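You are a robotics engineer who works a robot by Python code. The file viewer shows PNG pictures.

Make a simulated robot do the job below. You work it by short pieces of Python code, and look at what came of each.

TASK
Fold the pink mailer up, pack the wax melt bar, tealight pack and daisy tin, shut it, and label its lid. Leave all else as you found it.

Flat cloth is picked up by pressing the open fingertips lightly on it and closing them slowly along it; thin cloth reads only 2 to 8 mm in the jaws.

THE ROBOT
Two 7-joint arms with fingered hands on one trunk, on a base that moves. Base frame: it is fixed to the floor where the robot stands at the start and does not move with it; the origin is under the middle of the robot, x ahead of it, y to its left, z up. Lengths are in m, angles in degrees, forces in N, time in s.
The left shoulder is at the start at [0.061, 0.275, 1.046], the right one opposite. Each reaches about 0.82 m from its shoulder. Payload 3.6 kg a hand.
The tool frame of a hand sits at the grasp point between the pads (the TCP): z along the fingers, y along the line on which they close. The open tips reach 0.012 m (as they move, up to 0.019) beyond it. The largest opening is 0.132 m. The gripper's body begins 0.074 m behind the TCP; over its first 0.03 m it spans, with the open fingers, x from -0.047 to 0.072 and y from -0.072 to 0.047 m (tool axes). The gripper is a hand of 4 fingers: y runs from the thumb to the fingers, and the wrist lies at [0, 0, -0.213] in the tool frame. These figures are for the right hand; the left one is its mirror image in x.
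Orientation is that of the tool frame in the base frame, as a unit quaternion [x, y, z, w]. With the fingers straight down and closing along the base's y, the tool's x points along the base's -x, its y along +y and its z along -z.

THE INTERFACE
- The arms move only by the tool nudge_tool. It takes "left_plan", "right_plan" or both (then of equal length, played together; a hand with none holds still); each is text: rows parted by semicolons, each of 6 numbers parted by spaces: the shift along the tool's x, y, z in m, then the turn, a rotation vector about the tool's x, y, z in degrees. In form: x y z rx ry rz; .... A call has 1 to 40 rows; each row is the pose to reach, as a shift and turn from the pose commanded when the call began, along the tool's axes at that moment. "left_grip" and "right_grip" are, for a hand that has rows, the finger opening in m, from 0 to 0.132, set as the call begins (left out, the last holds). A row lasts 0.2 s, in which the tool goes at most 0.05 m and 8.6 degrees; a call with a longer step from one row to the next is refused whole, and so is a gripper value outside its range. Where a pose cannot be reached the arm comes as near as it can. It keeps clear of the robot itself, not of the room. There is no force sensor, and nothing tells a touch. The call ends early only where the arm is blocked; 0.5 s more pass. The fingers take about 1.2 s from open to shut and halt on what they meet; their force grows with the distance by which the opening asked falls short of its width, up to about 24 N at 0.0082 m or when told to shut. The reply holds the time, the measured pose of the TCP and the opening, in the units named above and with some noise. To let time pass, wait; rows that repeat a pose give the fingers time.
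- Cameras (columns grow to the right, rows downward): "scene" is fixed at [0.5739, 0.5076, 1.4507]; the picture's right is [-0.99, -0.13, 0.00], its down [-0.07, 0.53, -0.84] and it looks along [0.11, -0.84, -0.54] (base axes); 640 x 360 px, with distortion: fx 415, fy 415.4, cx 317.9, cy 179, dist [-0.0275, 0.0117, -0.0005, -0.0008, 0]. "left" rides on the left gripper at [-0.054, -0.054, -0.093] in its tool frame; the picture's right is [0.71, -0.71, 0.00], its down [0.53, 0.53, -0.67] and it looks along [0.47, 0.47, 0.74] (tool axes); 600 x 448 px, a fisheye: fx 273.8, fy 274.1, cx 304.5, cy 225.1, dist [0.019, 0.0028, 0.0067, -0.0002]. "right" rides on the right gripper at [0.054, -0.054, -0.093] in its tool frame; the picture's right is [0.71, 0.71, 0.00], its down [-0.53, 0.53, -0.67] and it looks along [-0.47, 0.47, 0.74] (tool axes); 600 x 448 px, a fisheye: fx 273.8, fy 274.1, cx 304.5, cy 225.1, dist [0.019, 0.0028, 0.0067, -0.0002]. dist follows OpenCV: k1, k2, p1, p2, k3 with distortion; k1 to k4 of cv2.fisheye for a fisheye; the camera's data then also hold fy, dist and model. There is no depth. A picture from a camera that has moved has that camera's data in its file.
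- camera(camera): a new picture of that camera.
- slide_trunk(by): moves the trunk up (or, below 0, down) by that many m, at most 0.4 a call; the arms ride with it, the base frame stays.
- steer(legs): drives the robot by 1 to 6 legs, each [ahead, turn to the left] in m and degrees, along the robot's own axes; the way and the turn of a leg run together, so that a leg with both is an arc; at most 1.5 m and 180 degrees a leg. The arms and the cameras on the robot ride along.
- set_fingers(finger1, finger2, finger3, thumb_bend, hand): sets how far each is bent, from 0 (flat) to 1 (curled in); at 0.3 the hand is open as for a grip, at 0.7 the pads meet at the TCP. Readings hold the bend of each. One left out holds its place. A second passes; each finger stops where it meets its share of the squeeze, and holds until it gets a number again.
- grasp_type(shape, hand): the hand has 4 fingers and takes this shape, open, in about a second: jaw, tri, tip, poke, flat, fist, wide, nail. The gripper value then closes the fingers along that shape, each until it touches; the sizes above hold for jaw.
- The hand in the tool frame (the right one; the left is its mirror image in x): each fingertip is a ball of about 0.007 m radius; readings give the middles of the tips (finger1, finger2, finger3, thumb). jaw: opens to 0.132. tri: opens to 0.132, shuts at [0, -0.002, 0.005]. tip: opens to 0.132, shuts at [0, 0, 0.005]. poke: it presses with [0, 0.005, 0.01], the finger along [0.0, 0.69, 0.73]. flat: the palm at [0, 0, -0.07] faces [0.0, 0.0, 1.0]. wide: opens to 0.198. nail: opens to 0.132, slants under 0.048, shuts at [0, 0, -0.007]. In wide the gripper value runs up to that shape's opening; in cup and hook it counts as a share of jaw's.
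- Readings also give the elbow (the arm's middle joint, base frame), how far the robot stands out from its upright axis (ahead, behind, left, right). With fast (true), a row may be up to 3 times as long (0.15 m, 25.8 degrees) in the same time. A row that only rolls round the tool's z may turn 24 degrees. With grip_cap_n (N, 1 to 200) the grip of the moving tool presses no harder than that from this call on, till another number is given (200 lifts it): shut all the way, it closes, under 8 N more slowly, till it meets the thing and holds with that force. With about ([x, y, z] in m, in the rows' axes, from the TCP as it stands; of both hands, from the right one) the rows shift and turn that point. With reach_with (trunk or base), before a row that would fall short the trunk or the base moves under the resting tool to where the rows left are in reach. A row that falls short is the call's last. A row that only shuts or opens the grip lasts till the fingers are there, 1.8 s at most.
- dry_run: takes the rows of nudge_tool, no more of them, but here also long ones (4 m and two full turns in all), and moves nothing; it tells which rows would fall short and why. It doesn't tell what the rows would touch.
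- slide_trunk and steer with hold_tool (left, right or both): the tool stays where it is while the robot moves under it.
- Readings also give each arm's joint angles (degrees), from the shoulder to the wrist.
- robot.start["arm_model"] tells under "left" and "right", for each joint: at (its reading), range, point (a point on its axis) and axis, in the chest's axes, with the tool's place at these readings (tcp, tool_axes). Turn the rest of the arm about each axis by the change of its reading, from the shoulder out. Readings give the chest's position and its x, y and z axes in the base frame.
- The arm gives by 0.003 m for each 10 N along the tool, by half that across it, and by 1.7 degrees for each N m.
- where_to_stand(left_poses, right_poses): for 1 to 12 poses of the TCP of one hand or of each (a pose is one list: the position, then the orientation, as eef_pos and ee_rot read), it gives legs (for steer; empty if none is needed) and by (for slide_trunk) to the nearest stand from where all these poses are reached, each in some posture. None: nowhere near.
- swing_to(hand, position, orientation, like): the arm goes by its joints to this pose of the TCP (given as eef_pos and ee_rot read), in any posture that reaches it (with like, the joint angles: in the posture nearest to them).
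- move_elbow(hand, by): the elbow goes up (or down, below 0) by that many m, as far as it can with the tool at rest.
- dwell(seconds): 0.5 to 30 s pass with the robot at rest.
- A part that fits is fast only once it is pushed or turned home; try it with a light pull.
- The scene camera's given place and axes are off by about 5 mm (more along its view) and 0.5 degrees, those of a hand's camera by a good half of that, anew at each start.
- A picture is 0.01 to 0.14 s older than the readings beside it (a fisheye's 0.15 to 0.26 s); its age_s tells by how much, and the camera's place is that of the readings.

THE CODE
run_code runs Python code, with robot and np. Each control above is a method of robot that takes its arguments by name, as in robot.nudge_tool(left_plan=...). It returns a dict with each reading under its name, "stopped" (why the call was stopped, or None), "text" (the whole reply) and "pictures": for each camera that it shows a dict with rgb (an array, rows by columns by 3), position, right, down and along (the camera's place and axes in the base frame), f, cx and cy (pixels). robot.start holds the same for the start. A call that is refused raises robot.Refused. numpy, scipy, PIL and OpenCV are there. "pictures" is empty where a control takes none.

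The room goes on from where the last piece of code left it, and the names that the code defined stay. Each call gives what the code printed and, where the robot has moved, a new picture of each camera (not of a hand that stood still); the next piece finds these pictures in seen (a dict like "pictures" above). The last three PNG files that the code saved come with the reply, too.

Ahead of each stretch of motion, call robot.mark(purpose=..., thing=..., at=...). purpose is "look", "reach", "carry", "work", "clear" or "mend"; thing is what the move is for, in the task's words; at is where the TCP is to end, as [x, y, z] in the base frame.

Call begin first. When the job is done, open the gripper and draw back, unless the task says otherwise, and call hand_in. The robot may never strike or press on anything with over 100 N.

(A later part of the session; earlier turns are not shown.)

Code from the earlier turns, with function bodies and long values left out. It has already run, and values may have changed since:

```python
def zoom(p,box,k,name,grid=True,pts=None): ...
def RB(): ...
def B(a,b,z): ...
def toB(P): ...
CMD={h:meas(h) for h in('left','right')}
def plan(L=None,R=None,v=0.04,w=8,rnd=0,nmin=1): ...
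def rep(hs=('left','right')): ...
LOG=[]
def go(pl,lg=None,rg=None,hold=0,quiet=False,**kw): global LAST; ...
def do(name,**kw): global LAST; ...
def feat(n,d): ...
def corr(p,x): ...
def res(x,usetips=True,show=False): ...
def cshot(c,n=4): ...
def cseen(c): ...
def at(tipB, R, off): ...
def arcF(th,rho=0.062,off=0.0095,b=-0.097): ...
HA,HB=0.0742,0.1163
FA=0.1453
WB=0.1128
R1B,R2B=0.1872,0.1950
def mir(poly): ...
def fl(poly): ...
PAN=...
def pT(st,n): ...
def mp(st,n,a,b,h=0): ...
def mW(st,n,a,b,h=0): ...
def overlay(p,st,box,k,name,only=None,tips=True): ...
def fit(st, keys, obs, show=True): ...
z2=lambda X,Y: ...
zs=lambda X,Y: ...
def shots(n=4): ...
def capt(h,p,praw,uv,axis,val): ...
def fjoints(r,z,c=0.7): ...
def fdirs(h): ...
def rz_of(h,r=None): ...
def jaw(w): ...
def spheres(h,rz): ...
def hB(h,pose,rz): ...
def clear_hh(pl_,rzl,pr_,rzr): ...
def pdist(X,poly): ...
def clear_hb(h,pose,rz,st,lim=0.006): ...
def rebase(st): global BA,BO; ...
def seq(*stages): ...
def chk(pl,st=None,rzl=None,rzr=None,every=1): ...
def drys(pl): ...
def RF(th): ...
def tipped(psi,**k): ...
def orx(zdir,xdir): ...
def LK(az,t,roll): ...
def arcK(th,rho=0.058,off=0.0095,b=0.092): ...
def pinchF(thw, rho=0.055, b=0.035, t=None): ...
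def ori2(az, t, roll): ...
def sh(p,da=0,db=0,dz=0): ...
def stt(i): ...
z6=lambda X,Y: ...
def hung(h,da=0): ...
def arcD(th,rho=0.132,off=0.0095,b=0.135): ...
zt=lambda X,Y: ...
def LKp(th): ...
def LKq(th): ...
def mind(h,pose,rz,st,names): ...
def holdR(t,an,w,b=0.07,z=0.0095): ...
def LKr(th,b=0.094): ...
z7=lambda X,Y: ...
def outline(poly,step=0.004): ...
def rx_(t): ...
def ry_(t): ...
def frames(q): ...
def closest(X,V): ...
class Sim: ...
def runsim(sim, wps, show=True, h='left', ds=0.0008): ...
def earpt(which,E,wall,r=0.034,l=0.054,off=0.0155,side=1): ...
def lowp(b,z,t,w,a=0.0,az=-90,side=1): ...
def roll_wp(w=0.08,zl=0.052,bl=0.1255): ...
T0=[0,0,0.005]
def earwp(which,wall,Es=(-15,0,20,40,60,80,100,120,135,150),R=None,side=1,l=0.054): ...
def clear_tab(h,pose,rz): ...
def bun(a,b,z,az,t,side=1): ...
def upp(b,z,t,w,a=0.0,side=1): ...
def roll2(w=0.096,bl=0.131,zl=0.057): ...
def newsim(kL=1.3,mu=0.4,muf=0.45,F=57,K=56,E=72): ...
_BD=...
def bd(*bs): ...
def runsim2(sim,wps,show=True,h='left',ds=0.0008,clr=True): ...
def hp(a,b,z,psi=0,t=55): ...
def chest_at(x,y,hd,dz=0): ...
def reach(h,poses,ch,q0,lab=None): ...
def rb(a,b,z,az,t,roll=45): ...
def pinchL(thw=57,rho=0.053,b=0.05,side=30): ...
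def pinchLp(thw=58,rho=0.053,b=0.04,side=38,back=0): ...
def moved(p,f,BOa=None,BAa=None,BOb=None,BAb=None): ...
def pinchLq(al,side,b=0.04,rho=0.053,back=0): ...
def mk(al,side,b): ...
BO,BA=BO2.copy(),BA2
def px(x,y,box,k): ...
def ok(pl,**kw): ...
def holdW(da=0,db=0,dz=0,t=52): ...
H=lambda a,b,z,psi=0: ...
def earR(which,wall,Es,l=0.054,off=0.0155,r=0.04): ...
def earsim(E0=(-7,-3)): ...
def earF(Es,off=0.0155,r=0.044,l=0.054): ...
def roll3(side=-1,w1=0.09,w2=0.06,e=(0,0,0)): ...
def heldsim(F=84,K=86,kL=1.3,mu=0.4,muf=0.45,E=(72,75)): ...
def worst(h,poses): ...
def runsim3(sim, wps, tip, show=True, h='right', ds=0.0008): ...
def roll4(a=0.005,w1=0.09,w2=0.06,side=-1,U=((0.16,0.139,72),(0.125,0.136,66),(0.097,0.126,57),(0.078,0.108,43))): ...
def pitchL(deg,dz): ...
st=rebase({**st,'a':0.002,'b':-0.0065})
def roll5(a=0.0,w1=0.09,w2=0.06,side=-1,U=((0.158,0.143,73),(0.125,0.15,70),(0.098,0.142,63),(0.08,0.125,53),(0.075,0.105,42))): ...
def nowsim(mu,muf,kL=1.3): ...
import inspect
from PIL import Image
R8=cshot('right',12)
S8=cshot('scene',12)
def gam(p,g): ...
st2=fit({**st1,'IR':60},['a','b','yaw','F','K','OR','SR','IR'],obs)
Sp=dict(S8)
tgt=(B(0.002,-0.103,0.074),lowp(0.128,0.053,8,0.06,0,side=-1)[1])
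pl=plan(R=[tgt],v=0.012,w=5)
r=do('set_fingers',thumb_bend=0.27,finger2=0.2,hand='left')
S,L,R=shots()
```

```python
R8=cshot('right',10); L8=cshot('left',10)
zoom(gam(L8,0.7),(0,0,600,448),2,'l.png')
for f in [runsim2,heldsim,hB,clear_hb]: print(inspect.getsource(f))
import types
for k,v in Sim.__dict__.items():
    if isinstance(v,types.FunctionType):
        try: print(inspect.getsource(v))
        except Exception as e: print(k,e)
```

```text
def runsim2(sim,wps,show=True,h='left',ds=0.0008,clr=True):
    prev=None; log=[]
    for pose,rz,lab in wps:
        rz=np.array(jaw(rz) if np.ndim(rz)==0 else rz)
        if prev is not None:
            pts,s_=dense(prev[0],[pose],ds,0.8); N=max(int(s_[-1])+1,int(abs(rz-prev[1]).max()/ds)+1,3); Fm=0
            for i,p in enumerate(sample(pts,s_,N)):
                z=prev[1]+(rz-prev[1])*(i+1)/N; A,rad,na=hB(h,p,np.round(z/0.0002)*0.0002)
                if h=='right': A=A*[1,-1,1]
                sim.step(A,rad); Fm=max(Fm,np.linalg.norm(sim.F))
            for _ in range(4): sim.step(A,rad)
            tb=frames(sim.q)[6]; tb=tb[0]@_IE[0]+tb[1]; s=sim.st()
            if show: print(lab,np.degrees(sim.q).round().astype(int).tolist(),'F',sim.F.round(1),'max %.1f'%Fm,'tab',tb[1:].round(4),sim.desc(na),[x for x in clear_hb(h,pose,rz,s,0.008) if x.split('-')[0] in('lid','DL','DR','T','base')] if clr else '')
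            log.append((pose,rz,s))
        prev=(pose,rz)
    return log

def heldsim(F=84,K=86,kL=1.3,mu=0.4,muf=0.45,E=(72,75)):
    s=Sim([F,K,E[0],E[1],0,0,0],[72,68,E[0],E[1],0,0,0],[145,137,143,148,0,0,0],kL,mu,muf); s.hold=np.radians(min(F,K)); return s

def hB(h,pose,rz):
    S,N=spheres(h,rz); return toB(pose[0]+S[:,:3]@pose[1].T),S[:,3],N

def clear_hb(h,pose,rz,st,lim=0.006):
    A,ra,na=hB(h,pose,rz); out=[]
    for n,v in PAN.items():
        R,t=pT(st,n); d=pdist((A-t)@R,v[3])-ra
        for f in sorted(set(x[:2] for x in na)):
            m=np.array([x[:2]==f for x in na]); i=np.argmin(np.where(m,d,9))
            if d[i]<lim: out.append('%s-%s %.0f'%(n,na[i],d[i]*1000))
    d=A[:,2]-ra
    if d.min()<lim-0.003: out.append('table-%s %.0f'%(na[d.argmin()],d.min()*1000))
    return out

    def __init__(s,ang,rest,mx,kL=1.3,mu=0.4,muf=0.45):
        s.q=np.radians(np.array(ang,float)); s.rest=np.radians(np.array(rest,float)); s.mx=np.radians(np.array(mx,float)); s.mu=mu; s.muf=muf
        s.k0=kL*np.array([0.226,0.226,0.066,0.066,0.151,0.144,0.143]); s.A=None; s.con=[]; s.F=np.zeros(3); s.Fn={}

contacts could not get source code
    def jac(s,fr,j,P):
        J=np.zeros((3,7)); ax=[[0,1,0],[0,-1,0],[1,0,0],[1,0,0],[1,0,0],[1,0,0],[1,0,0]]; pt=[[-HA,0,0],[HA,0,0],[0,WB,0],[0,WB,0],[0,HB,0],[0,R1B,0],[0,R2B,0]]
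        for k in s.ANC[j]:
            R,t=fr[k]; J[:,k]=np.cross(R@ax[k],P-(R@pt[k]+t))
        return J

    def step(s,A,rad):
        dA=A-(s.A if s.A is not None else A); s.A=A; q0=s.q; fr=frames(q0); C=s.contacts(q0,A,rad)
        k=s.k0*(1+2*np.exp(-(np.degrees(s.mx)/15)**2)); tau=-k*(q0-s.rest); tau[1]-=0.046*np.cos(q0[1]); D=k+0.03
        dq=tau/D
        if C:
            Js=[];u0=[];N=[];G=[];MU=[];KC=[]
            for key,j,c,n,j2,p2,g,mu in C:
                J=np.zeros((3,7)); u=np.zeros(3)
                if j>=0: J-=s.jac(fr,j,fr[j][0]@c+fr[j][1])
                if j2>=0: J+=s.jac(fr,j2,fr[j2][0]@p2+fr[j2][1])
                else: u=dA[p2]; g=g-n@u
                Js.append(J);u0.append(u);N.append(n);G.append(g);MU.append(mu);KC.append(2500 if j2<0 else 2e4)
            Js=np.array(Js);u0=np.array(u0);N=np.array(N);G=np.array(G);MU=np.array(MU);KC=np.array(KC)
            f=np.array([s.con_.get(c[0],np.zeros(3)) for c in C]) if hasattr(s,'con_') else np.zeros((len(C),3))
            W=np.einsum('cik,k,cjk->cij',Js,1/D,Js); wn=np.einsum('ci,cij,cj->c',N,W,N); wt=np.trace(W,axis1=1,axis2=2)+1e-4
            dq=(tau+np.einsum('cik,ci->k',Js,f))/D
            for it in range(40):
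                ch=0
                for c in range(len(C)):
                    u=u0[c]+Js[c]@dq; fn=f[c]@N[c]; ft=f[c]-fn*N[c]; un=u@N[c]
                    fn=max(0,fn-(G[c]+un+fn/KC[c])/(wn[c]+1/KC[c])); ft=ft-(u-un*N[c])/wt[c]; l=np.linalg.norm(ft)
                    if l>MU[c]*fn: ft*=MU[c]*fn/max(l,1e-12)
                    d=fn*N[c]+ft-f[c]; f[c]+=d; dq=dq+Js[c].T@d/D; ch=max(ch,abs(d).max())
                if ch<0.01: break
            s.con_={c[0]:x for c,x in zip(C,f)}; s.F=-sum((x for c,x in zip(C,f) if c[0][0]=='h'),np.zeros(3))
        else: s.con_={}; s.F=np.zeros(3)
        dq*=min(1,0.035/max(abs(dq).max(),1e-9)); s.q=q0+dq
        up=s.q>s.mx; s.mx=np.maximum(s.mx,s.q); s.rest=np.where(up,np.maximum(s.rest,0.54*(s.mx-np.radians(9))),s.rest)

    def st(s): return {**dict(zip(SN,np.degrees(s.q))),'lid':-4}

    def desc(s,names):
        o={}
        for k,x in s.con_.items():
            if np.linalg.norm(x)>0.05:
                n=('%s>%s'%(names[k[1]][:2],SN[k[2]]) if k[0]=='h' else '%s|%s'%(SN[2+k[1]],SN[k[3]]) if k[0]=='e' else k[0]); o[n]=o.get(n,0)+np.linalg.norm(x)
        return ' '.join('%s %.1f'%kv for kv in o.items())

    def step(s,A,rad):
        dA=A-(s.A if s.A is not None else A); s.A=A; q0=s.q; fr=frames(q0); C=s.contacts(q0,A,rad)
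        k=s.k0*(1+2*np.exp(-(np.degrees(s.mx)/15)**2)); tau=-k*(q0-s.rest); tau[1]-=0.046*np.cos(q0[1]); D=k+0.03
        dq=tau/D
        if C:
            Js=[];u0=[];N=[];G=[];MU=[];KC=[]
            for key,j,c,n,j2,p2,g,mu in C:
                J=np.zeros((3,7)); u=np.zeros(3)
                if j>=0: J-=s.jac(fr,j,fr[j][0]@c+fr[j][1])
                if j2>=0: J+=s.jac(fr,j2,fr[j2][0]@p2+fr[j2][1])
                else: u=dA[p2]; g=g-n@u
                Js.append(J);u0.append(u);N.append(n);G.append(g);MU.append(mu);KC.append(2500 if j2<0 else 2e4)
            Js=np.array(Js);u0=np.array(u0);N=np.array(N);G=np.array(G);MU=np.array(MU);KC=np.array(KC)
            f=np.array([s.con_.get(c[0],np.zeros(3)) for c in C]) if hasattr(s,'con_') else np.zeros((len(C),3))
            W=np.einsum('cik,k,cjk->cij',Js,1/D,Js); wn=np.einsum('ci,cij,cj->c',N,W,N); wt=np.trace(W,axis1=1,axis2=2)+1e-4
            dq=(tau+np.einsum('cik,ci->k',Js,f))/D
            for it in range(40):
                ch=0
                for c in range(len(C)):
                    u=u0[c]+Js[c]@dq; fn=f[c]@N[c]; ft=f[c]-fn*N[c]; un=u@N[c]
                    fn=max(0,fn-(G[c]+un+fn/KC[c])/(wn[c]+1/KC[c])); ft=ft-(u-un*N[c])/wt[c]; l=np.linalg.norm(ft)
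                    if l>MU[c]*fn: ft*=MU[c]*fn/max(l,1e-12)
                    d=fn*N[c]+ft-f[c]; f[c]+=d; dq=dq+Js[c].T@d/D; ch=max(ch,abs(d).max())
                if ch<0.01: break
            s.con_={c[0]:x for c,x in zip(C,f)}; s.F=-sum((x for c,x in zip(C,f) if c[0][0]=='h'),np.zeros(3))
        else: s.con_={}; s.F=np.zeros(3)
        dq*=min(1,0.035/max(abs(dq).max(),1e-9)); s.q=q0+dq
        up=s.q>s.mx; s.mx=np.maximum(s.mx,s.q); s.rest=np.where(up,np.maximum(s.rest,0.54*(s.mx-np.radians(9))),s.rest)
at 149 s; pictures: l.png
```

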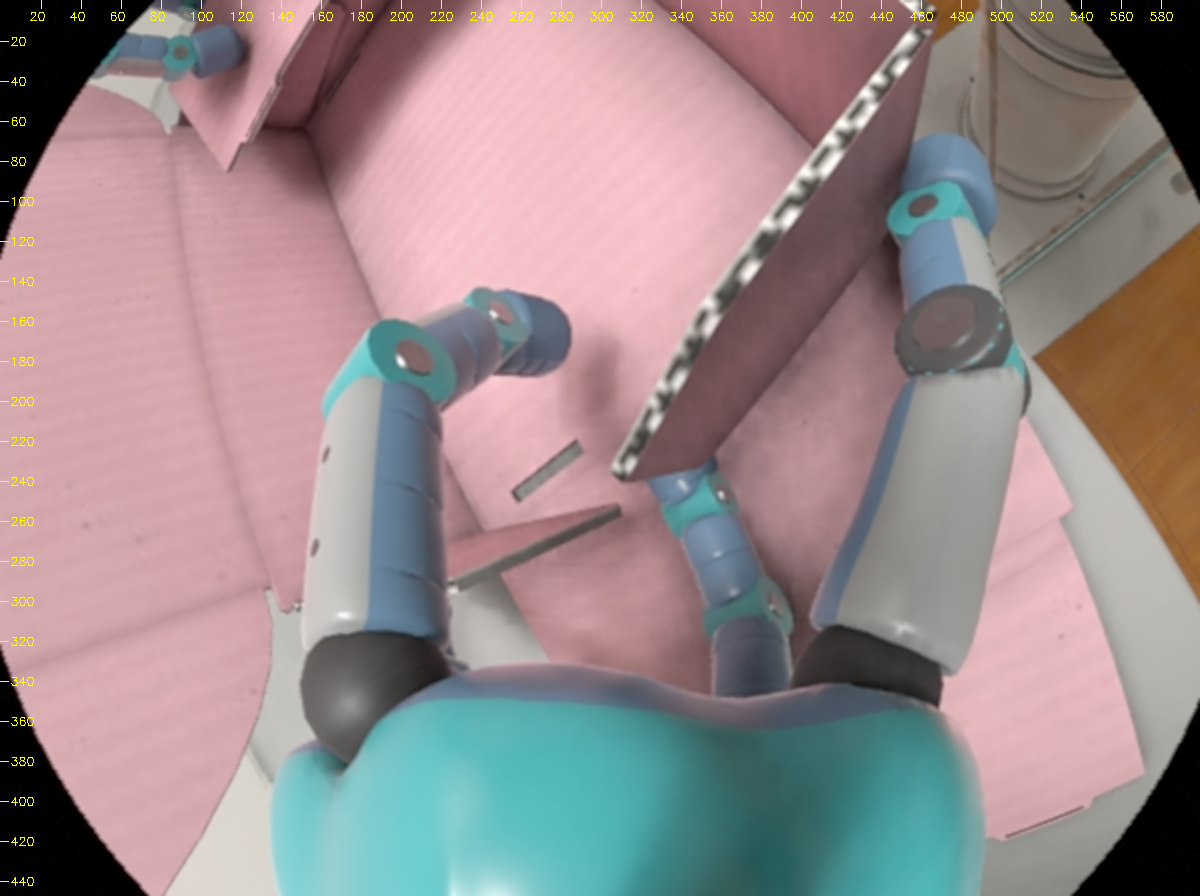

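```python
obs=[(R8,'IR',-0.0686,-0.263,(156,109)),(R8,'IR',0.0686,-0.263,(440,109)),
(R8,'base',(-HA+.0008,-.1),(-HA+.0008,.1),(184,5)),(R8,'base',(-HA+.0008,-.1),(-HA+.0008,.1),(189,92)),
(R8,'base',(HA-.0008,-.1),(HA-.0008,.1),(417,5)),(R8,'base',(HA-.0008,-.1),(HA-.0008,.1),(411,92)),
(R8,'F',(-FA,-.1),(-FA,.1),(103,45)),(R8,'F',(-FA,-.1),(-FA,.1),(133,190)),
(R8,'K',(FA,-.1),(FA,.1),(505,10)),(R8,'K',(FA,-.1),(FA,.1),(494,100)),(R8,'K',(FA,-.1),(FA,.1),(468,182)),
(R8,'SR',(-.07,-R1B),(.07,-R1B),(210,248)),(R8,'SR',(-.07,-R1B),(.07,-R1B),(390,249)),
(L8,'IR',0.0686,-0.263,(114,84)),(L8,'K',(FA,-.1),(FA,.1),(85,90)),(L8,'K',(FA,-.1),(FA,.1),(93,160)),
(L8,'base',(HA-.0008,-.1),(HA-.0008,.1),(153,68)),(L8,'base',(HA-.0008,-.1),(HA-.0008,.1),(188,155)),
(L8,'base',(-HA+.0008,-.1),(-HA+.0008,.1),(332,2)),(L8,'base',(-HA+.0008,-.1),(-HA+.0008,.1),(404,72)),
(L8,'base',0.055,0.1094,(257,247)),(L8,'base',0.024,0.1094,(289,223)),(L8,'IL',-0.0686,0.263,(571,385))]
st3=fit({**st2},['a','b','yaw','F','K','OR','SR','IR'],obs)
Sx,Nx=spheres('right',np.array(jaw(0.06)))
print([(n,np.round(s,4).tolist()) for s,n in zip(Sx,Nx) if n.startswith('f1')])
for t in (-10,-20): print(t,ok(plan(R=[lowp(0.126,0.06,t,0.06,0,side=-1)],v=0.012,w=5)))
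```

```text
{'a': 0.0001, 'b': -0.0038, 'yaw': -0.2, 'F': 83.9, 'K': 79.6, 'OR': 88.0, 'SR': 56.4, 'IR': 54.1} res [1.  1.3 2.9 1.5 0.3 1.1 0.  0.  1.1 2.2 3.9 0.3 0.3 3.3 0.6 1.9 0.5 0.5
 2.  0.3 3.4 1.7 1.6]
[(np.str_('f1p'), [0.037, 0.0, -0.082, 0.009]), (np.str_('f1p'), [0.04, 0.0, -0.0749, 0.009]), (np.str_('f1p'), [0.0429, 0.0, -0.0678, 0.009]), (np.str_('f1p'), [0.0459, 0.0, -0.0608, 0.009]), (np.str_('f1p'), [0.0488, 0.0, -0.0537, 0.009]), (np.str_('f1p'), [0.0518, 0.0, -0.0466, 0.009]), (np.str_('f1p'), [0.0547, 0.0, -0.0395, 0.009]), (np.str_('f1m'), [0.0547, 0.0, -0.0395, 0.008]), (np.str_('f1m'), [0.0535, 0.0, -0.0339, 0.008]), (np.str_('f1m'), [0.0523, 0.0, -0.0282, 0.008]), (np.str_('f1m'), [0.0511, 0.0, -0.0225, 0.008]), (np.str_('f1m'), [0.0499, 0.0, -0.0168, 0.008]), (np.str_('f1m'), [0.0488, 0.0, -0.0112, 0.008]), (np.str_('f1d'), [0.0488, 0.0, -0.0112, 0.0075]), (np.str_('f1d'), [0.0458, 0.0, -0.0071, 0.0075]), (np.str_('f1d'), [0.0429, 0.0, -0.0031, 0.0075]), (np.str_('f1d'), [0.0399, 0.0, 0.001, 0.0075]), (np.str_('f1d'), [0.037, 0.0, 0.005, 0.0075])]
-10 True
-20 True
at 149 s; pictures: scene
```

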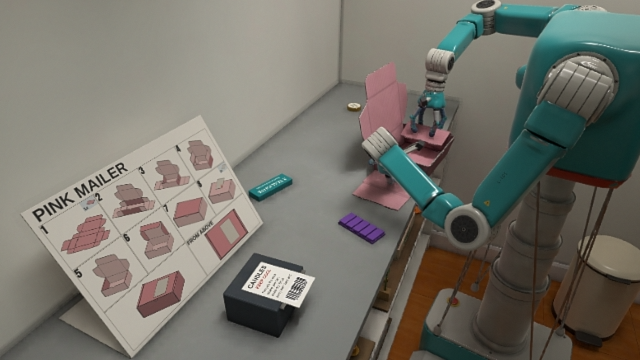

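```python
BO_old=BO.copy(); BA_old=BA
st=rebase({**st3,'b':-0.003,'a':0.0005})
print(st); rep()
import copy
def mk(hold,mu,muf):
    s=heldsim(F=hold,K=hold,mu=mu,muf=muf)
    s.q=np.radians([hold,hold,88,88,88,56,54.]); s.mx=np.radians([145,137,143,148,91,58,66.]); s.rest=np.radians([60,55,72,75,44,26,30.]); return s
def path(t1=-12,w=0.06):
    Wp=[(CMD['right'],w,'start')]
    for b,z,t in [(0.126,0.066,t1),(0.128,0.058,t1),(0.131,0.05,t1+2),(0.134,0.044,t1+5)]:
        Wp.append((lowp(b,z,t,w,side=-1),w,'%.3f %.3f %d'%(b,z,t)))
    Rv=lowp(0,0,-3,w,side=-1)[1]; pc=at((0,-0.1125,0.041),Rv,T0)
    Wp.append((pc,w,'shift'))
    for ww in(0.045,0.03,0.022,0.018): Wp.append((pc,ww,'close %.3f'%ww))
    return Wp
for hold,mu,muf in[(80,0.4,1.2),(80,0.6,1.2),(76,0.5,1.2)]:
    print(hold,mu,muf); runsim2(mk(hold,mu,muf),path(),h='right',clr=False)
```

```text
{'F': np.float64(83.93774714046218), 'K': np.float64(79.62740941355717), 'lid': -3, 'FL': 72, 'FR': 72, 'KL': 72, 'KR': 75, 'OR': np.float64(87.99809647484335), 'SR': np.float64(56.386373807579744), 'IR': np.float64(54.05193391446822)}
t 149.3 stopped None
left B [-0.0023  0.1167  0.024 ] err mm [1.4 2.1 0.9] deg 0.0 w 0.0714 fingers bend [0.6, 0.17, 0.66, 0.31] q [  15.   17.  -12.  103. -117.   92. -152.] elbow v -0.116 z 0.900
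   tips tool [[-0.0228, -0.0004, 0.0061], [0.0006, 0.0856, -0.0009], [0.0153, 0.0006, 0.0051], [-0.0006, -0.084, -0.0005]]
   tips B [[-0.0029, 0.0963, 0.0357], [0.0833, 0.1176, 0.0246], [-0.0017, 0.124, 0.0096], [-0.0864, 0.1169, 0.0244]]
right B [ 0.002  -0.1001  0.0747] err mm [ 0.1 -0.1  0.7] deg 0.2 w 0.0604 jaw bend [0.52, 0.52, 0.51, 0.52] q [ 80.  42. -89. 109. -98.  65. -50.] elbow v -0.893 z 1.177
   tips tool [[0.037, -0.0002, 0.0045], [0.0, 0.0365, 0.0047], [-0.0374, 0.0002, 0.0049], [-0.0001, -0.0366, 0.0066]]
   tips B [[0.028, -0.0733, 0.0738], [0.028, -0.1249, 0.0666], [-0.0241, -0.1258, 0.0662], [-0.024, -0.0737, 0.0716]]
80 0.4 1.2
0.126 0.066 -12 [81, 80, 91, 91, 88, 62, 71] F [-1.7 -1.8 -4.1] max 4.8 tab [0.0579 0.0302] f3>OL 0.7 f2>OL 0.9 th>IL 2.4 f1>IL 2.1 FL|SL 2.7 FL|IL 0.5 KL|SL 3.7 KL|IL 1.2 
0.128 0.058 -12 [81, 81, 88, 88, 86, 65, 76] F [-0.4 -1.6 -5.7] max 6.1 tab [0.0662 0.0241] f3>OL 1.1 f2>OL 0.9 th>IL 2.3 f1>IL 2.1 FL|SL 2.7 FL|IL 0.7 KL|SL 3.8 KL|IL 1.3 
0.131 0.050 -10 [82, 81, 87, 87, 86, 68, 80] F [-0.1  0.3 -4.4] max 6.0 tab [0.0728 0.0185] f1>IL 2.2 th>IL 2.2 FL|OL 0.7 FL|SL 2.7 FL|IL 1.1 KL|OL 0.4 KL|SL 4.1 KL|IL 1.8 
0.134 0.044 -7 [82, 82, 88, 87, 86, 70, 83] F [-0.1  0.7 -4.5] max 4.5 tab [0.0774 0.0151] th>IL 2.3 f1>IL 2.3 FL|OL 0.9 FL|SL 2.8 FL|IL 1.2 KL|OL 0.5 KL|SL 4.3 KL|IL 2.0 
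shift [82, 82, 88, 88, 86, 69, 87] F [-0.1  2.8 -2.2] max 5.6 tab [0.081  0.0132] th>IL 1.8 f1>IL 1.9 FL|OL 1.0 FL|SL 2.0 FL|IL 4.4 KL|SL 3.7 KL|IL 0.2 
close 0.045 [82, 82, 88, 88, 87, 69, 94] F [-0.   4.2 -0.9] max 4.3 tab [0.0881 0.0097] th>IL 3.3 f1>IL 3.3 FL|OL 1.3 FL|SL 2.9 FL|IL 4.4 KL|OL 0.1 KL|SL 4.7 KL|IL 1.2 
close 0.030 [82, 82, 88, 88, 87, 68, 102] F [-0.   5.3  0.3] max 5.4 tab [0.0965 0.0071] f1>IL 4.0 th>IL 4.0 FL|OL 1.1 FL|SL 4.1 FL|IL 5.4 KL|OL 0.1 KL|SL 5.3 KL|IL 2.0 
close 0.022 [82, 82, 88, 88, 87, 67, 107] F [0.4 0.  0.9] max 5.5 tab [0.102 0.006] f3>OL 4.2 f2>OL 4.0 f1>IL 4.1 th>IL 4.2 FL|SL 4.6 FL|IL 4.1 KL|SL 4.8 KL|IL 1.4 
close 0.018 [82, 82, 90, 90, 88, 68, 109] F [-0.1 -6.3  0.9] max 6.3 tab [0.1053 0.0054] f3>OL 8.7 f2>OL 8.9 f1>IL 3.8 th>IL 3.9 FL|SL 2.7 FL|IL 0.2 KL|SL 4.2 
80 0.6 1.2
0.126 0.066 -12 [81, 81, 91, 91, 88, 63, 69] F [-1.7 -1.8 -4. ] max 4.7 tab [0.0577 0.0302] f3>OL 0.7 f2>OL 0.9 th>IL 2.4 f1>IL 2.1 FL|SL 2.4 FL|IL 0.2 KL|SL 3.4 KL|IL 0.6 
0.128 0.058 -12 [81, 81, 88, 88, 86, 67, 75] F [-0.4 -1.6 -5.6] max 6.0 tab [0.0661 0.024 ] f3>OL 1.1 f2>OL 0.9 th>IL 2.2 f1>IL 2.1 FL|SL 2.4 FL|IL 0.4 KL|SL 3.5 KL|IL 0.8 
0.131 0.050 -10 [82, 82, 87, 87, 86, 70, 79] F [-0.1  0.3 -4.3] max 5.9 tab [0.0727 0.0184] f1>IL 2.2 th>IL 2.1 FL|OL 0.7 FL|SL 2.4 FL|IL 0.7 KL|OL 0.4 KL|SL 3.8 KL|IL 1.3 
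0.134 0.044 -7 [82, 82, 88, 87, 86, 71, 81] F [-0.1  0.7 -4.4] max 4.4 tab [0.0773 0.0149] th>IL 2.2 f1>IL 2.2 FL|OL 0.9 FL|SL 2.6 FL|IL 0.8 KL|OL 0.5 KL|SL 4.0 KL|IL 1.4 
shift [82, 82, 87, 87, 86, 68, 88] F [-0.1  5.   1.5] max 5.3 tab [0.081  0.0133] th>IL 2.4 f1>IL 2.8 FL|OL 1.8 FL|SL 0.3 FL|IL 5.4 KL|OL 0.3 KL|SL 3.3 
close 0.045 [82, 82, 88, 88, 87, 69, 94] F [-0.   5.1  1.1] max 5.6 tab [0.088  0.0098] th>IL 3.3 f1>IL 3.4 FL|OL 1.2 FL|SL 2.0 FL|IL 5.8 KL|OL 0.3 KL|SL 4.1 KL|IL 1.0 
close 0.030 [82, 82, 88, 88, 87, 68, 101] F [-0.   5.6  0.8] max 5.6 tab [0.0965 0.007 ] f1>IL 4.1 th>IL 4.0 FL|OL 0.4 FL|SL 3.9 FL|IL 6.6 KL|OL 0.4 KL|SL 5.0 KL|IL 2.2 
close 0.022 [82, 83, 88, 88, 87, 69, 105] F [ 0.6 -1.  -0.5] max 5.8 tab [0.1019 0.0058] f3>OL 4.2 f2>OL 4.1 f1>IL 3.5 th>IL 3.7 FL|SL 5.5 FL|IL 3.0 KL|OL 0.2 KL|SL 4.9 KL|IL 1.0 
close 0.018 [82, 83, 90, 89, 88, 68, 109] F [ 0.  -6.2 -0.1] max 6.3 tab [0.1054 0.0053] f3>OL 8.6 f2>OL 8.6 f1>IL 3.8 th>IL 3.8 FL|SL 4.3 KL|SL 4.8 
76 0.5 1.2
0.126 0.066 -12 [77, 77, 90, 90, 88, 46, 87] F [-1.3 -1.9 -5.3] max 5.8 tab [0.0594 0.0315] f3>OL 0.6 f2>OL 0.7 th>IL 3.0 f1>IL 2.7 FL|SL 8.0 FL|IL 7.2 KL|SL 9.2 KL|IL 7.4 
0.128 0.058 -12 [78, 77, 87, 87, 87, 49, 92] F [-0.2 -0.2 -5.4] max 7.3 tab [0.0674 0.0251] th>IL 2.8 f1>IL 2.7 FL|OL 0.6 FL|SL 7.7 FL|IL 7.5 KL|OL 0.4 KL|SL 9.3 KL|IL 7.9 
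0.131 0.050 -10 [78, 78, 87, 87, 87, 50, 98] F [-0.1  0.5 -5.5] max 5.6 tab [0.074  0.0197] f1>IL 2.8 th>IL 2.7 FL|OL 0.9 FL|SL 8.7 FL|IL 8.3 KL|OL 0.6 KL|SL 10.3 KL|IL 8.6 
0.134 0.044 -7 [78, 78, 88, 88, 87, 51, 102] F [-0.1  1.  -5.6] max 5.7 tab [0.0786 0.0166] th>IL 2.9 f1>IL 2.8 FL|OL 1.1 FL|SL 9.9 FL|IL 9.0 KL|OL 0.7 KL|SL 11.3 KL|IL 9.3 
shift [78, 78, 87, 87, 87, 47, 109] F [-0.1  5.6  1.4] max 5.9 tab [0.0822 0.015 ] th>IL 2.8 f1>IL 3.0 FL|OL 3.5 FL|SL 8.4 FL|IL 9.4 KL|OL 1.8 KL|SL 10.6 KL|IL 9.6 
close 0.045 [78, 78, 88, 88, 87, 48, 114] F [-0.   5.9  1.6] max 6.5 tab [0.0888 0.0119] th>IL 3.9 f1>IL 3.9 FL|OL 3.5 FL|SL 9.8 FL|IL 10.5 KL|OL 1.9 KL|SL 11.4 KL|IL 10.3 
close 0.030 [79, 79, 88, 89, 88, 60, 109] F [ 0.8  4.7 -1.4] max 7.0 tab [0.0966 0.0078] f1>IL 3.1 th>IL 3.2 FL|OL 1.3 FL|SL 4.9 FL|IL 6.4 KL|SL 6.1 KL|IL 1.9 
close 0.022 [80, 80, 89, 89, 88, 60, 114] F [-0.4  0.7 -2.7] max 6.2 tab [0.1019 0.0068] f3>OL 3.2 f2>OL 3.5 f1>IL 4.2 th>IL 4.0 FL|SL 11.5 FL|IL 6.7 KL|SL 6.6 KL|IL 0.7 
close 0.018 [81, 81, 89, 89, 88, 60, 116] F [-0.2 -5.2 -0.4] max 6.2 tab [0.1051 0.0063] f3>OL 7.7 f2>OL 8.0 f1>IL 3.9 th>IL 3.9 FL|SL 6.5 FL|IL 1.2 KL|SL 6.0 KL|IL 0.4
at 149 s; pictures: none, as the robot has not moved
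```

```python
W=[lowp(b,z,t,0.06,0,side=-1) for b,z,t in[(0.127,0.066,-10),(0.130,0.058,-12)]]
pl=plan(R=W,v=0.01,w=5); print(len(pl['right']),worst('right',W))
assert ok(pl)
robot.mark(purpose='work',thing='roll the right inner wall of the pink mailer',at=list(map(float,W[-1][0])))
r=go(pl)
S,L,R=shots()
zoom(gam(S,0.7),(385,105,465,175),12,'z.png'); zoom(gam(L,0.7),(40,0,240,120),6,'l.png')
```

```text
5 [-0.841, -0.835]
t 151.0 stopped None
right B [ 0.0023 -0.0975  0.0722] err mm [ 2.3  5.9 14.7] deg 1.8 w 0.0619 jaw bend [0.53, 0.52, 0.52, 0.51] q [ 87.  30. -94. 100. -96.  79. -45.] elbow v -0.823 z 1.189
   tips tool [[0.034, -0.0004, 0.0044], [0.0, 0.0365, 0.0047], [-0.0374, 0.0002, 0.0049], [0.0003, -0.0369, 0.006]]
   tips B [[0.0262, -0.0743, 0.0639], [0.0281, -0.1237, 0.0728], [-0.024, -0.1245, 0.0718], [-0.0233, -0.0727, 0.061]]
at 151 s; pictures: scene, right, left, z.png, l.png
```

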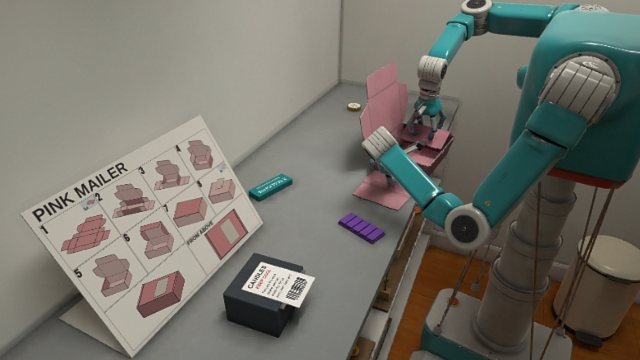

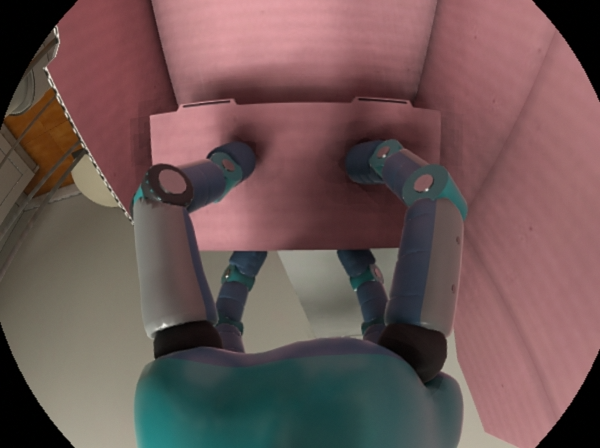

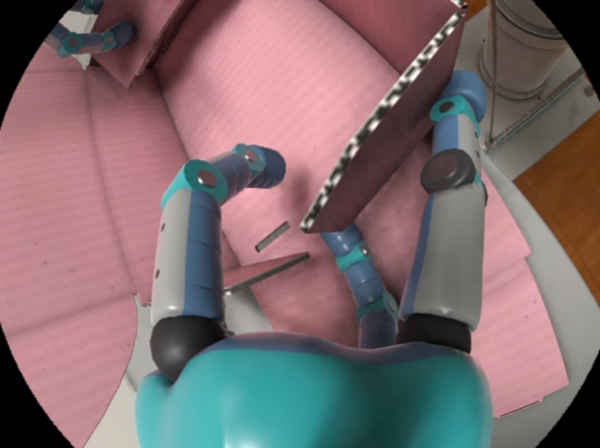

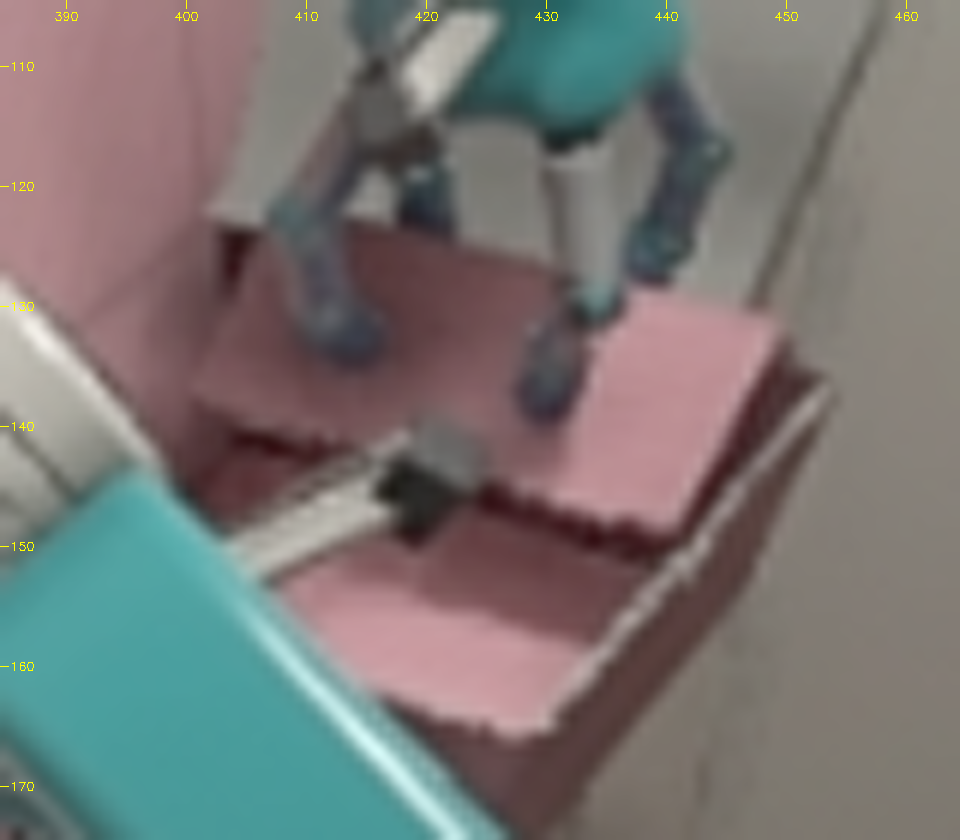

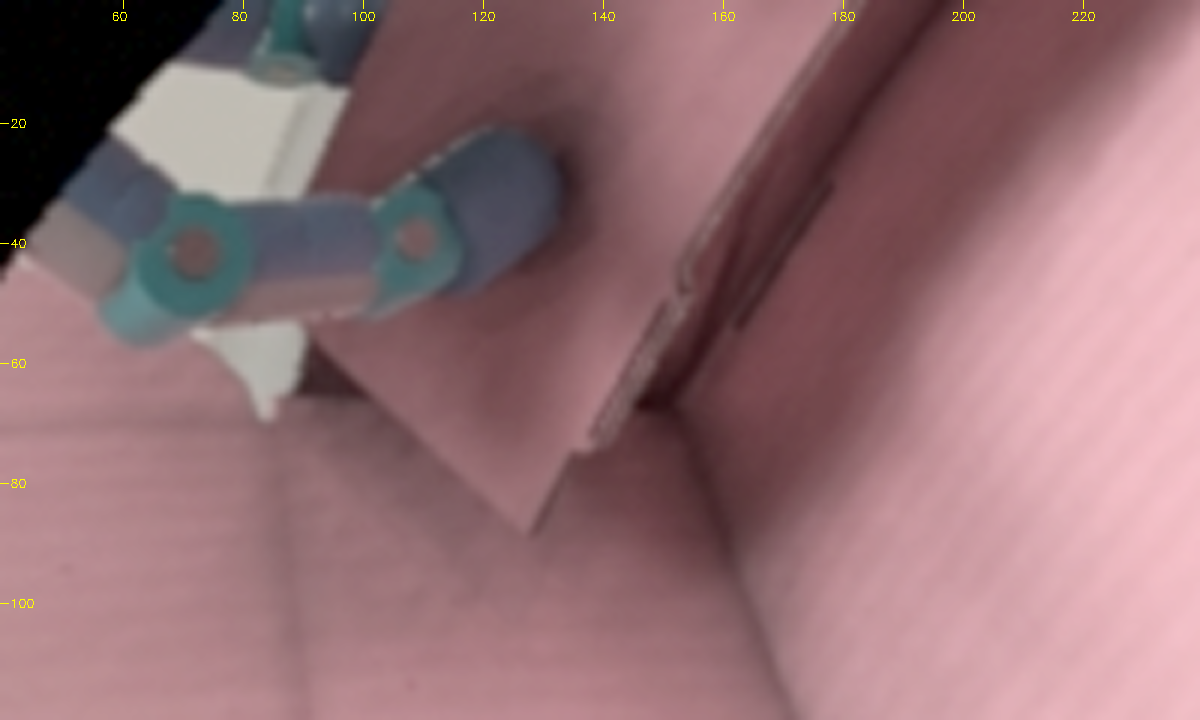

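```python
R8=cshot('right',16); L8=cshot('left',16); S8=cshot('scene',16)
LB2,RB2,SB2=L8,R8,S8
zoom(gam(R8,0.6),(180,215,420,275),5,'r.png')
zoom(gam(L8,0.5),(70,0,170,100),10,'l.png')
zoom(gam(S8,0.5),(432,120,462,155),28,'z.png')
```

```text
at 151 s; pictures: r.png, l.png, z.png
```

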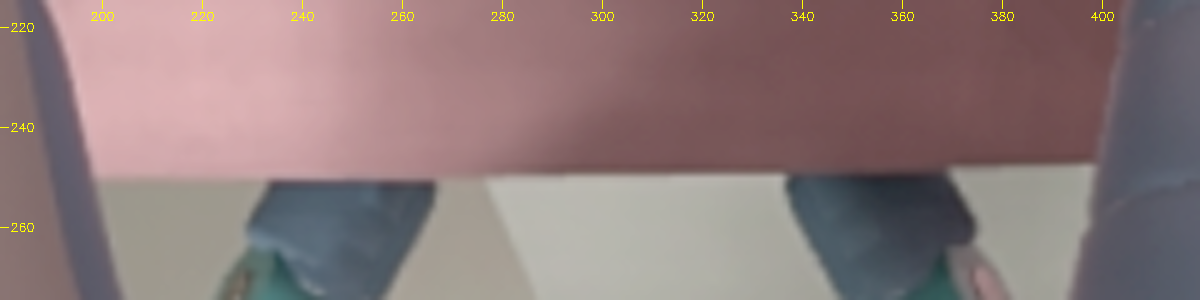

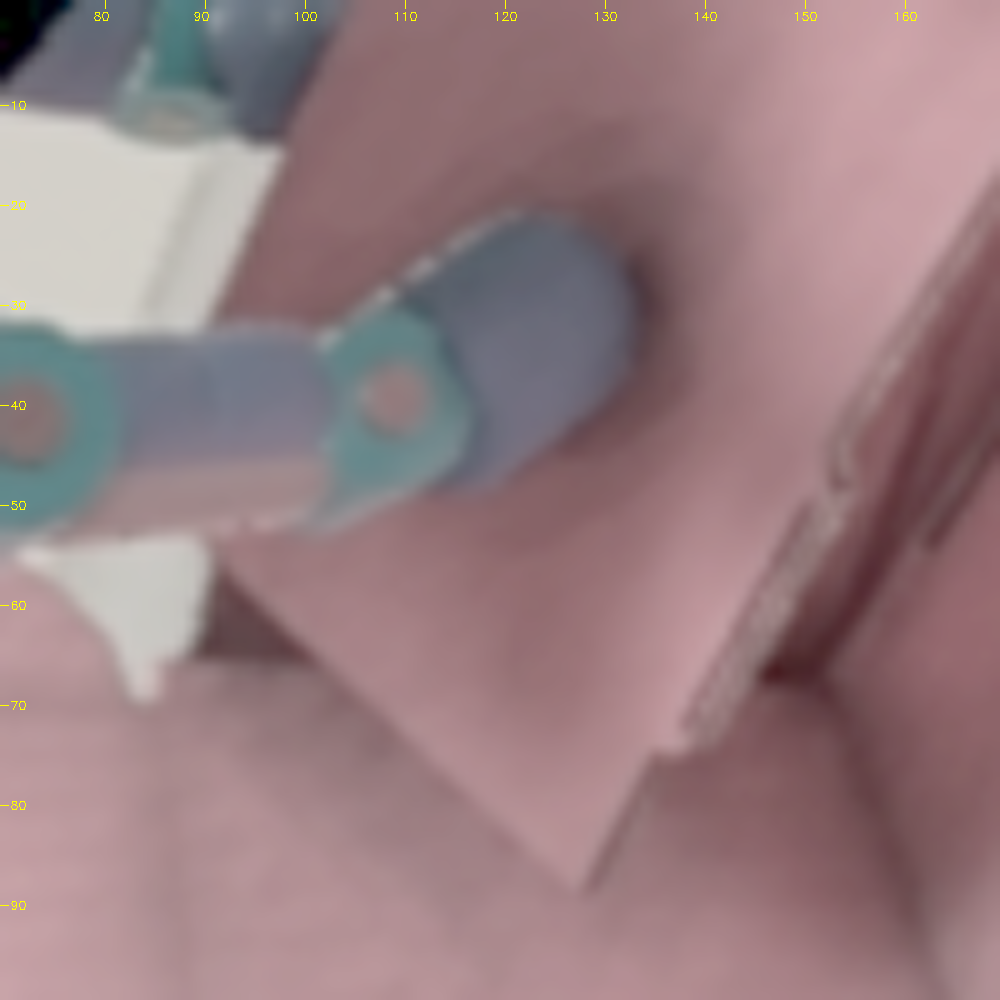

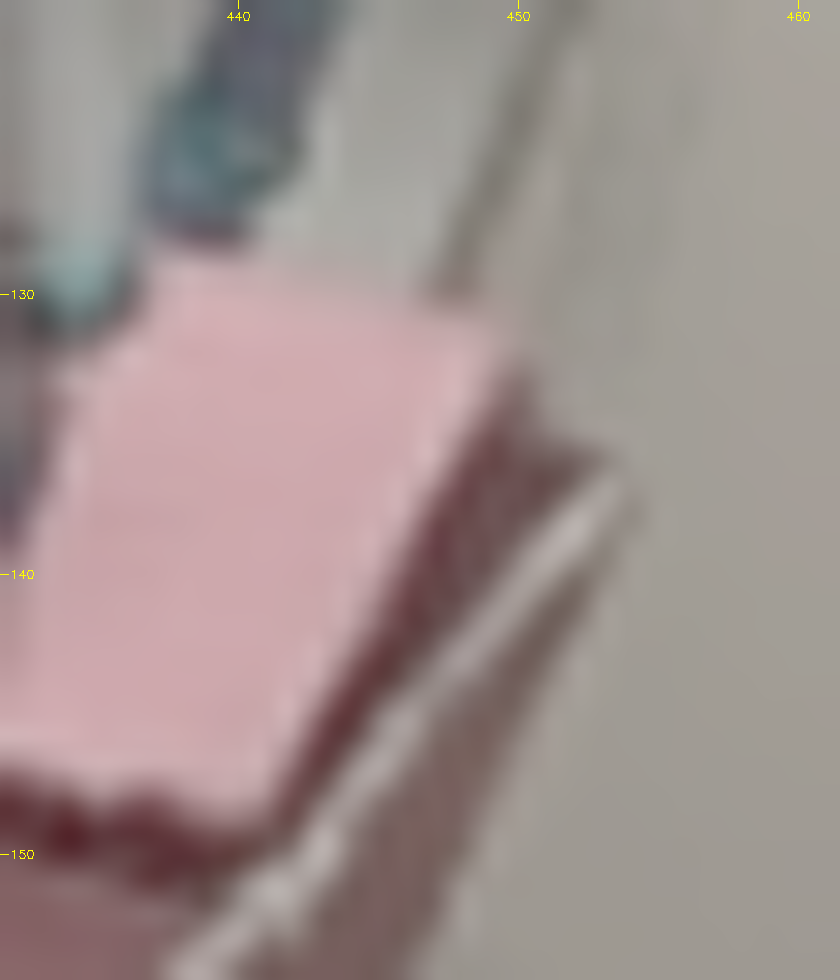

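```python
zoom(gam(R8,0.7),(0,0,600,330),2,'r.png')
hl=((-.07,-R2B),(.07,-R2B))
obsL=[(L8,'IR',*hl,(103,0)),(L8,'IR',*hl,(98,14)),(L8,'IR',*hl,(90,32)),(L8,'IR',0.0686,-0.263,(128,88.5)),(L8,'IR',(0.0686,-0.263),(0.0715,-0.195),(92,57)),(L8,'IR',(0.0686,-0.263),(-0.0686,-0.263),(168,17)),
(L8,'base',HA-.0008,-WB+.001,(152,67)),(L8,'base',(HA-.0008,-.1),(HA-.0008,.1),(188,155)),(L8,'K',(FA,-.1),(FA,.1),(83,80)),(L8,'KR',0.1435,-0.1128,(88,65.5)),(L8,'base',0.055,-0.1094,(162.5,54)),(L8,'base',0.024,-0.1094,(178,30))]
obsR=[(R8,'IR',-0.0686,-0.263,(151,114)),(R8,'IR',0.0686,-0.263,(440,112)),(R8,'IR',*hl,(200,250)),(R8,'IR',*hl,(300,249.5)),(R8,'IR',*hl,(395,247.5))]
obsS=[(S8,'IR',-0.0715,-0.195,(449.5,131)),(S8,'IR',-0.0686,-0.263,(440.5,148.7)),(S8,'F',-FA,-WB,(453.5,136.5))]
s0={**st,'IR':70,'KR':89,'FR':89}
for o in (obsL,obsL+obsR,obsL+obsR+obsS):
    s4=fit(s0,['a','b','yaw','F','K','OR','SR','IR'],o); print(mp({**s4,'a':0,'b':0,'yaw':0},'IR',0,-R2B).round(4), s4['OR']+s4['SR']+s4['IR']-180)
```

```text
{'a': -0.0039, 'b': 0.0047, 'yaw': 0.1, 'F': 83.9, 'K': 78.0, 'OR': 88.7, 'SR': 49.9, 'IR': 73.1} res [0.8 0.5 0.6 0.5 0.4 0.5 1.1 0.  1.  3.1 0.7 1.3]
[ 0.     -0.1121  0.078 ] 31.630307219064377
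{'a': -0.0007, 'b': 0.003, 'yaw': -0.3, 'F': 83.9, 'K': 79.0, 'OR': 87.0, 'SR': 44.5, 'IR': 82.1} res [0.7 2.  2.1 2.  0.1 0.8 1.7 2.8 0.2 3.9 2.5 1.2 1.5 2.4 1.8 1.3 1.1]
[ 0.     -0.1149  0.0786] 33.59730216785982
{'a': -0.0006, 'b': 0.0033, 'yaw': -0.3, 'F': 78.9, 'K': 79.1, 'OR': 86.8, 'SR': 44.3, 'IR': 82.6} res [0.7 2.1 2.1 2.  0.2 0.9 1.7 2.9 0.3 3.8 2.5 1.2 1.5 2.4 1.8 1.3 1.1 0.6
 0.3 1.5]
[ 0.     -0.1152  0.0787] 33.616401682436276
at 151 s; pictures: r.png
```

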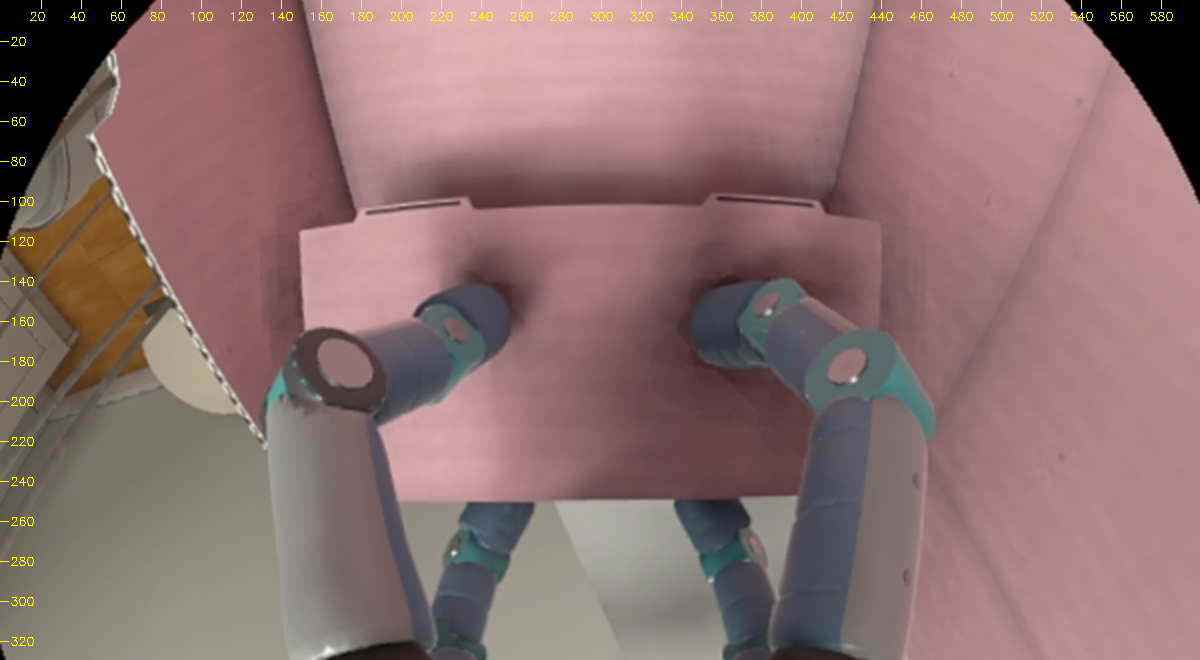

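```python
st=rebase({**st,'b':0.0015,'a':-0.0005})
print(PAN['DL'],PAN['lid'],PAN['T'])
print(toB(CMD['left'][0]), (RB().T@CMD['left'][1]).round(3))
def lpose(b,z,t,a=0,psi=0): return at((a,b,z),ori2(-90+psi,t,psi),[0,0,0])
print((RB().T@lpose(0.1,0.05,45)[1]).round(3))
so={**st,'F':78,'K':78,'lid':-4,'FL':73,'KL':73}; sc_={**st,'F':90,'K':90,'lid':-4,'FL':73,'KL':73}
rzo=np.array([(0.023,0.006),(0.0995,-0.013),(0.0,0.003),(0.0995,-0.013)]); rzc=np.array([(0.023,0.006),(0.082,0.001),(0.0,0.003),(0.082,0.001)])
for t in(55,65,75,85):
  for b,z in[(0.092,0.042),(0.092,0.052)]:
    p=lpose(b,z,t); print(t,b,z,ok(plan(L=[p])),'open',clear_hb('left',p,rzo,so,0.005),'shut',clear_hb('left',p,rzc,sc_,0.005))
```

```text
('lid', (0, 0.104), (1, 0), [(0.148, 0.104), (0.152, 0.121), (0.165, 0.137), (0.185, 0.154), (0.212, 0.167), (0.2613, 0.167), (0.283, 0.104)]) ('K', (0.1453, 0), (0, -1), [(0.1453, 0.104), (0.2895, 0.104), (0.2895, -0.104), (0.1453, -0.104)]) ('lid', (0.2895, 0), (0, -1), [(0.2895, 0.101), (0.343, 0.1), (0.355, 0.088), (0.355, -0.088), (0.343, -0.1), (0.2895, -0.101)])
[-0.00324344  0.11311255  0.02312048] [[ 0.004  1.     0.001]
 [ 0.709 -0.002 -0.705]
 [-0.705  0.004 -0.709]]
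[[-0.     1.     0.   ]
 [ 0.707  0.    -0.707]
 [-0.707  0.    -0.707]]
55 0.092 0.042 True open ['F-thm -3', 'K-f2m -3', 'FL-f3p 4', 'FL-thm -3', 'KL-f2m -3', 'KL-f3p 4'] shut ['F-thm -9', 'K-f2m -9', 'FL-f3p -2', 'FL-thm -9', 'KL-f2m -9', 'KL-f3p -2']
55 0.092 0.052 True open ['F-thd -4', 'K-f2d -4', 'FL-thm -5', 'KL-f2m -5', 'lid-f2d 2', 'DL-f2m -2'] shut ['F-thm -9', 'K-f2m -9', 'FL-f3p -2', 'FL-thm -9', 'KL-f2m -9', 'KL-f3p -2', 'lid-f2m 2', 'DL-f2m 2']
65 0.092 0.042 True open ['F-thd -1', 'K-f2d -1', 'FL-f3p 2', 'FL-thm -1', 'KL-f2m -1', 'KL-f3p 2'] shut ['F-thm -9', 'K-f2m -9', 'FL-f3p -2', 'FL-thm -8', 'KL-f2m -8', 'KL-f3p -2']
65 0.092 0.052 True open ['F-thd -3', 'K-f2d -3', 'FL-f3p 5', 'FL-thd -2', 'KL-f2d -2', 'KL-f3p 5', 'DL-f2m 3'] shut ['F-thm -9', 'K-f2m -9', 'FL-f3p -2', 'FL-thm -8', 'KL-f2m -8', 'KL-f3p -2']
75 0.092 0.042 True open ['F-thd 1', 'K-f2d 1', 'FL-f3p 1', 'FL-thd 1', 'KL-f2d 1', 'KL-f3p 1'] shut ['F-thm -9', 'K-f2m -9', 'FL-f3p -3', 'FL-thm -9', 'KL-f2m -9', 'KL-f3p -3']
75 0.092 0.052 True open ['F-thd -1', 'K-f2d -1', 'FL-f3p 3', 'FL-thd -1', 'KL-f2d -1', 'KL-f3p 3'] shut ['F-thm -9', 'K-f2m -9', 'FL-f3p -3', 'FL-thm -9', 'KL-f2m -9', 'KL-f3p -3']
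['left hand would fall short: row 6 (row 6: joint 7 at its end (1 is at the shoulder); short by 0.007 m and 9.0 degrees; another posture of the arm reaches the last pose; with reach_with the robot looks for a place from which the rows are in reach)']
85 0.092 0.042 False open ['F-thd 2', 'K-f2d 2', 'FL-f3p 2', 'FL-thd 2', 'KL-f2d 2', 'KL-f3p 2', 'OL-f3p 1', 'OL-palm 0', 'SL-palm 0', 'IL-palm 1'] shut ['F-thm -9', 'K-f2m -9', 'FL-f3p -2', 'FL-thm -8', 'KL-f2m -8', 'KL-f3p -2', 'OL-f3p 1', 'OL-palm 0', 'SL-palm 0', 'IL-palm 1']
['left hand would fall short: row 6 (row 6: joint 7 at its end (1 is at the shoulder); short by 0.006 m and 7.0 degrees; another posture of the arm reaches the last pose; with reach_with the robot looks for a place from which the rows are in reach)']
85 0.092 0.052 False open ['F-thd 0', 'K-f2d 0', 'FL-f3p 2', 'FL-thd 0', 'KL-f2d 0', 'KL-f3p 2'] shut ['F-thm -9', 'K-f2m -9', 'FL-f3p -2', 'FL-thm -8', 'KL-f2m -8', 'KL-f3p -2']
at 151 s; pictures: scene
```

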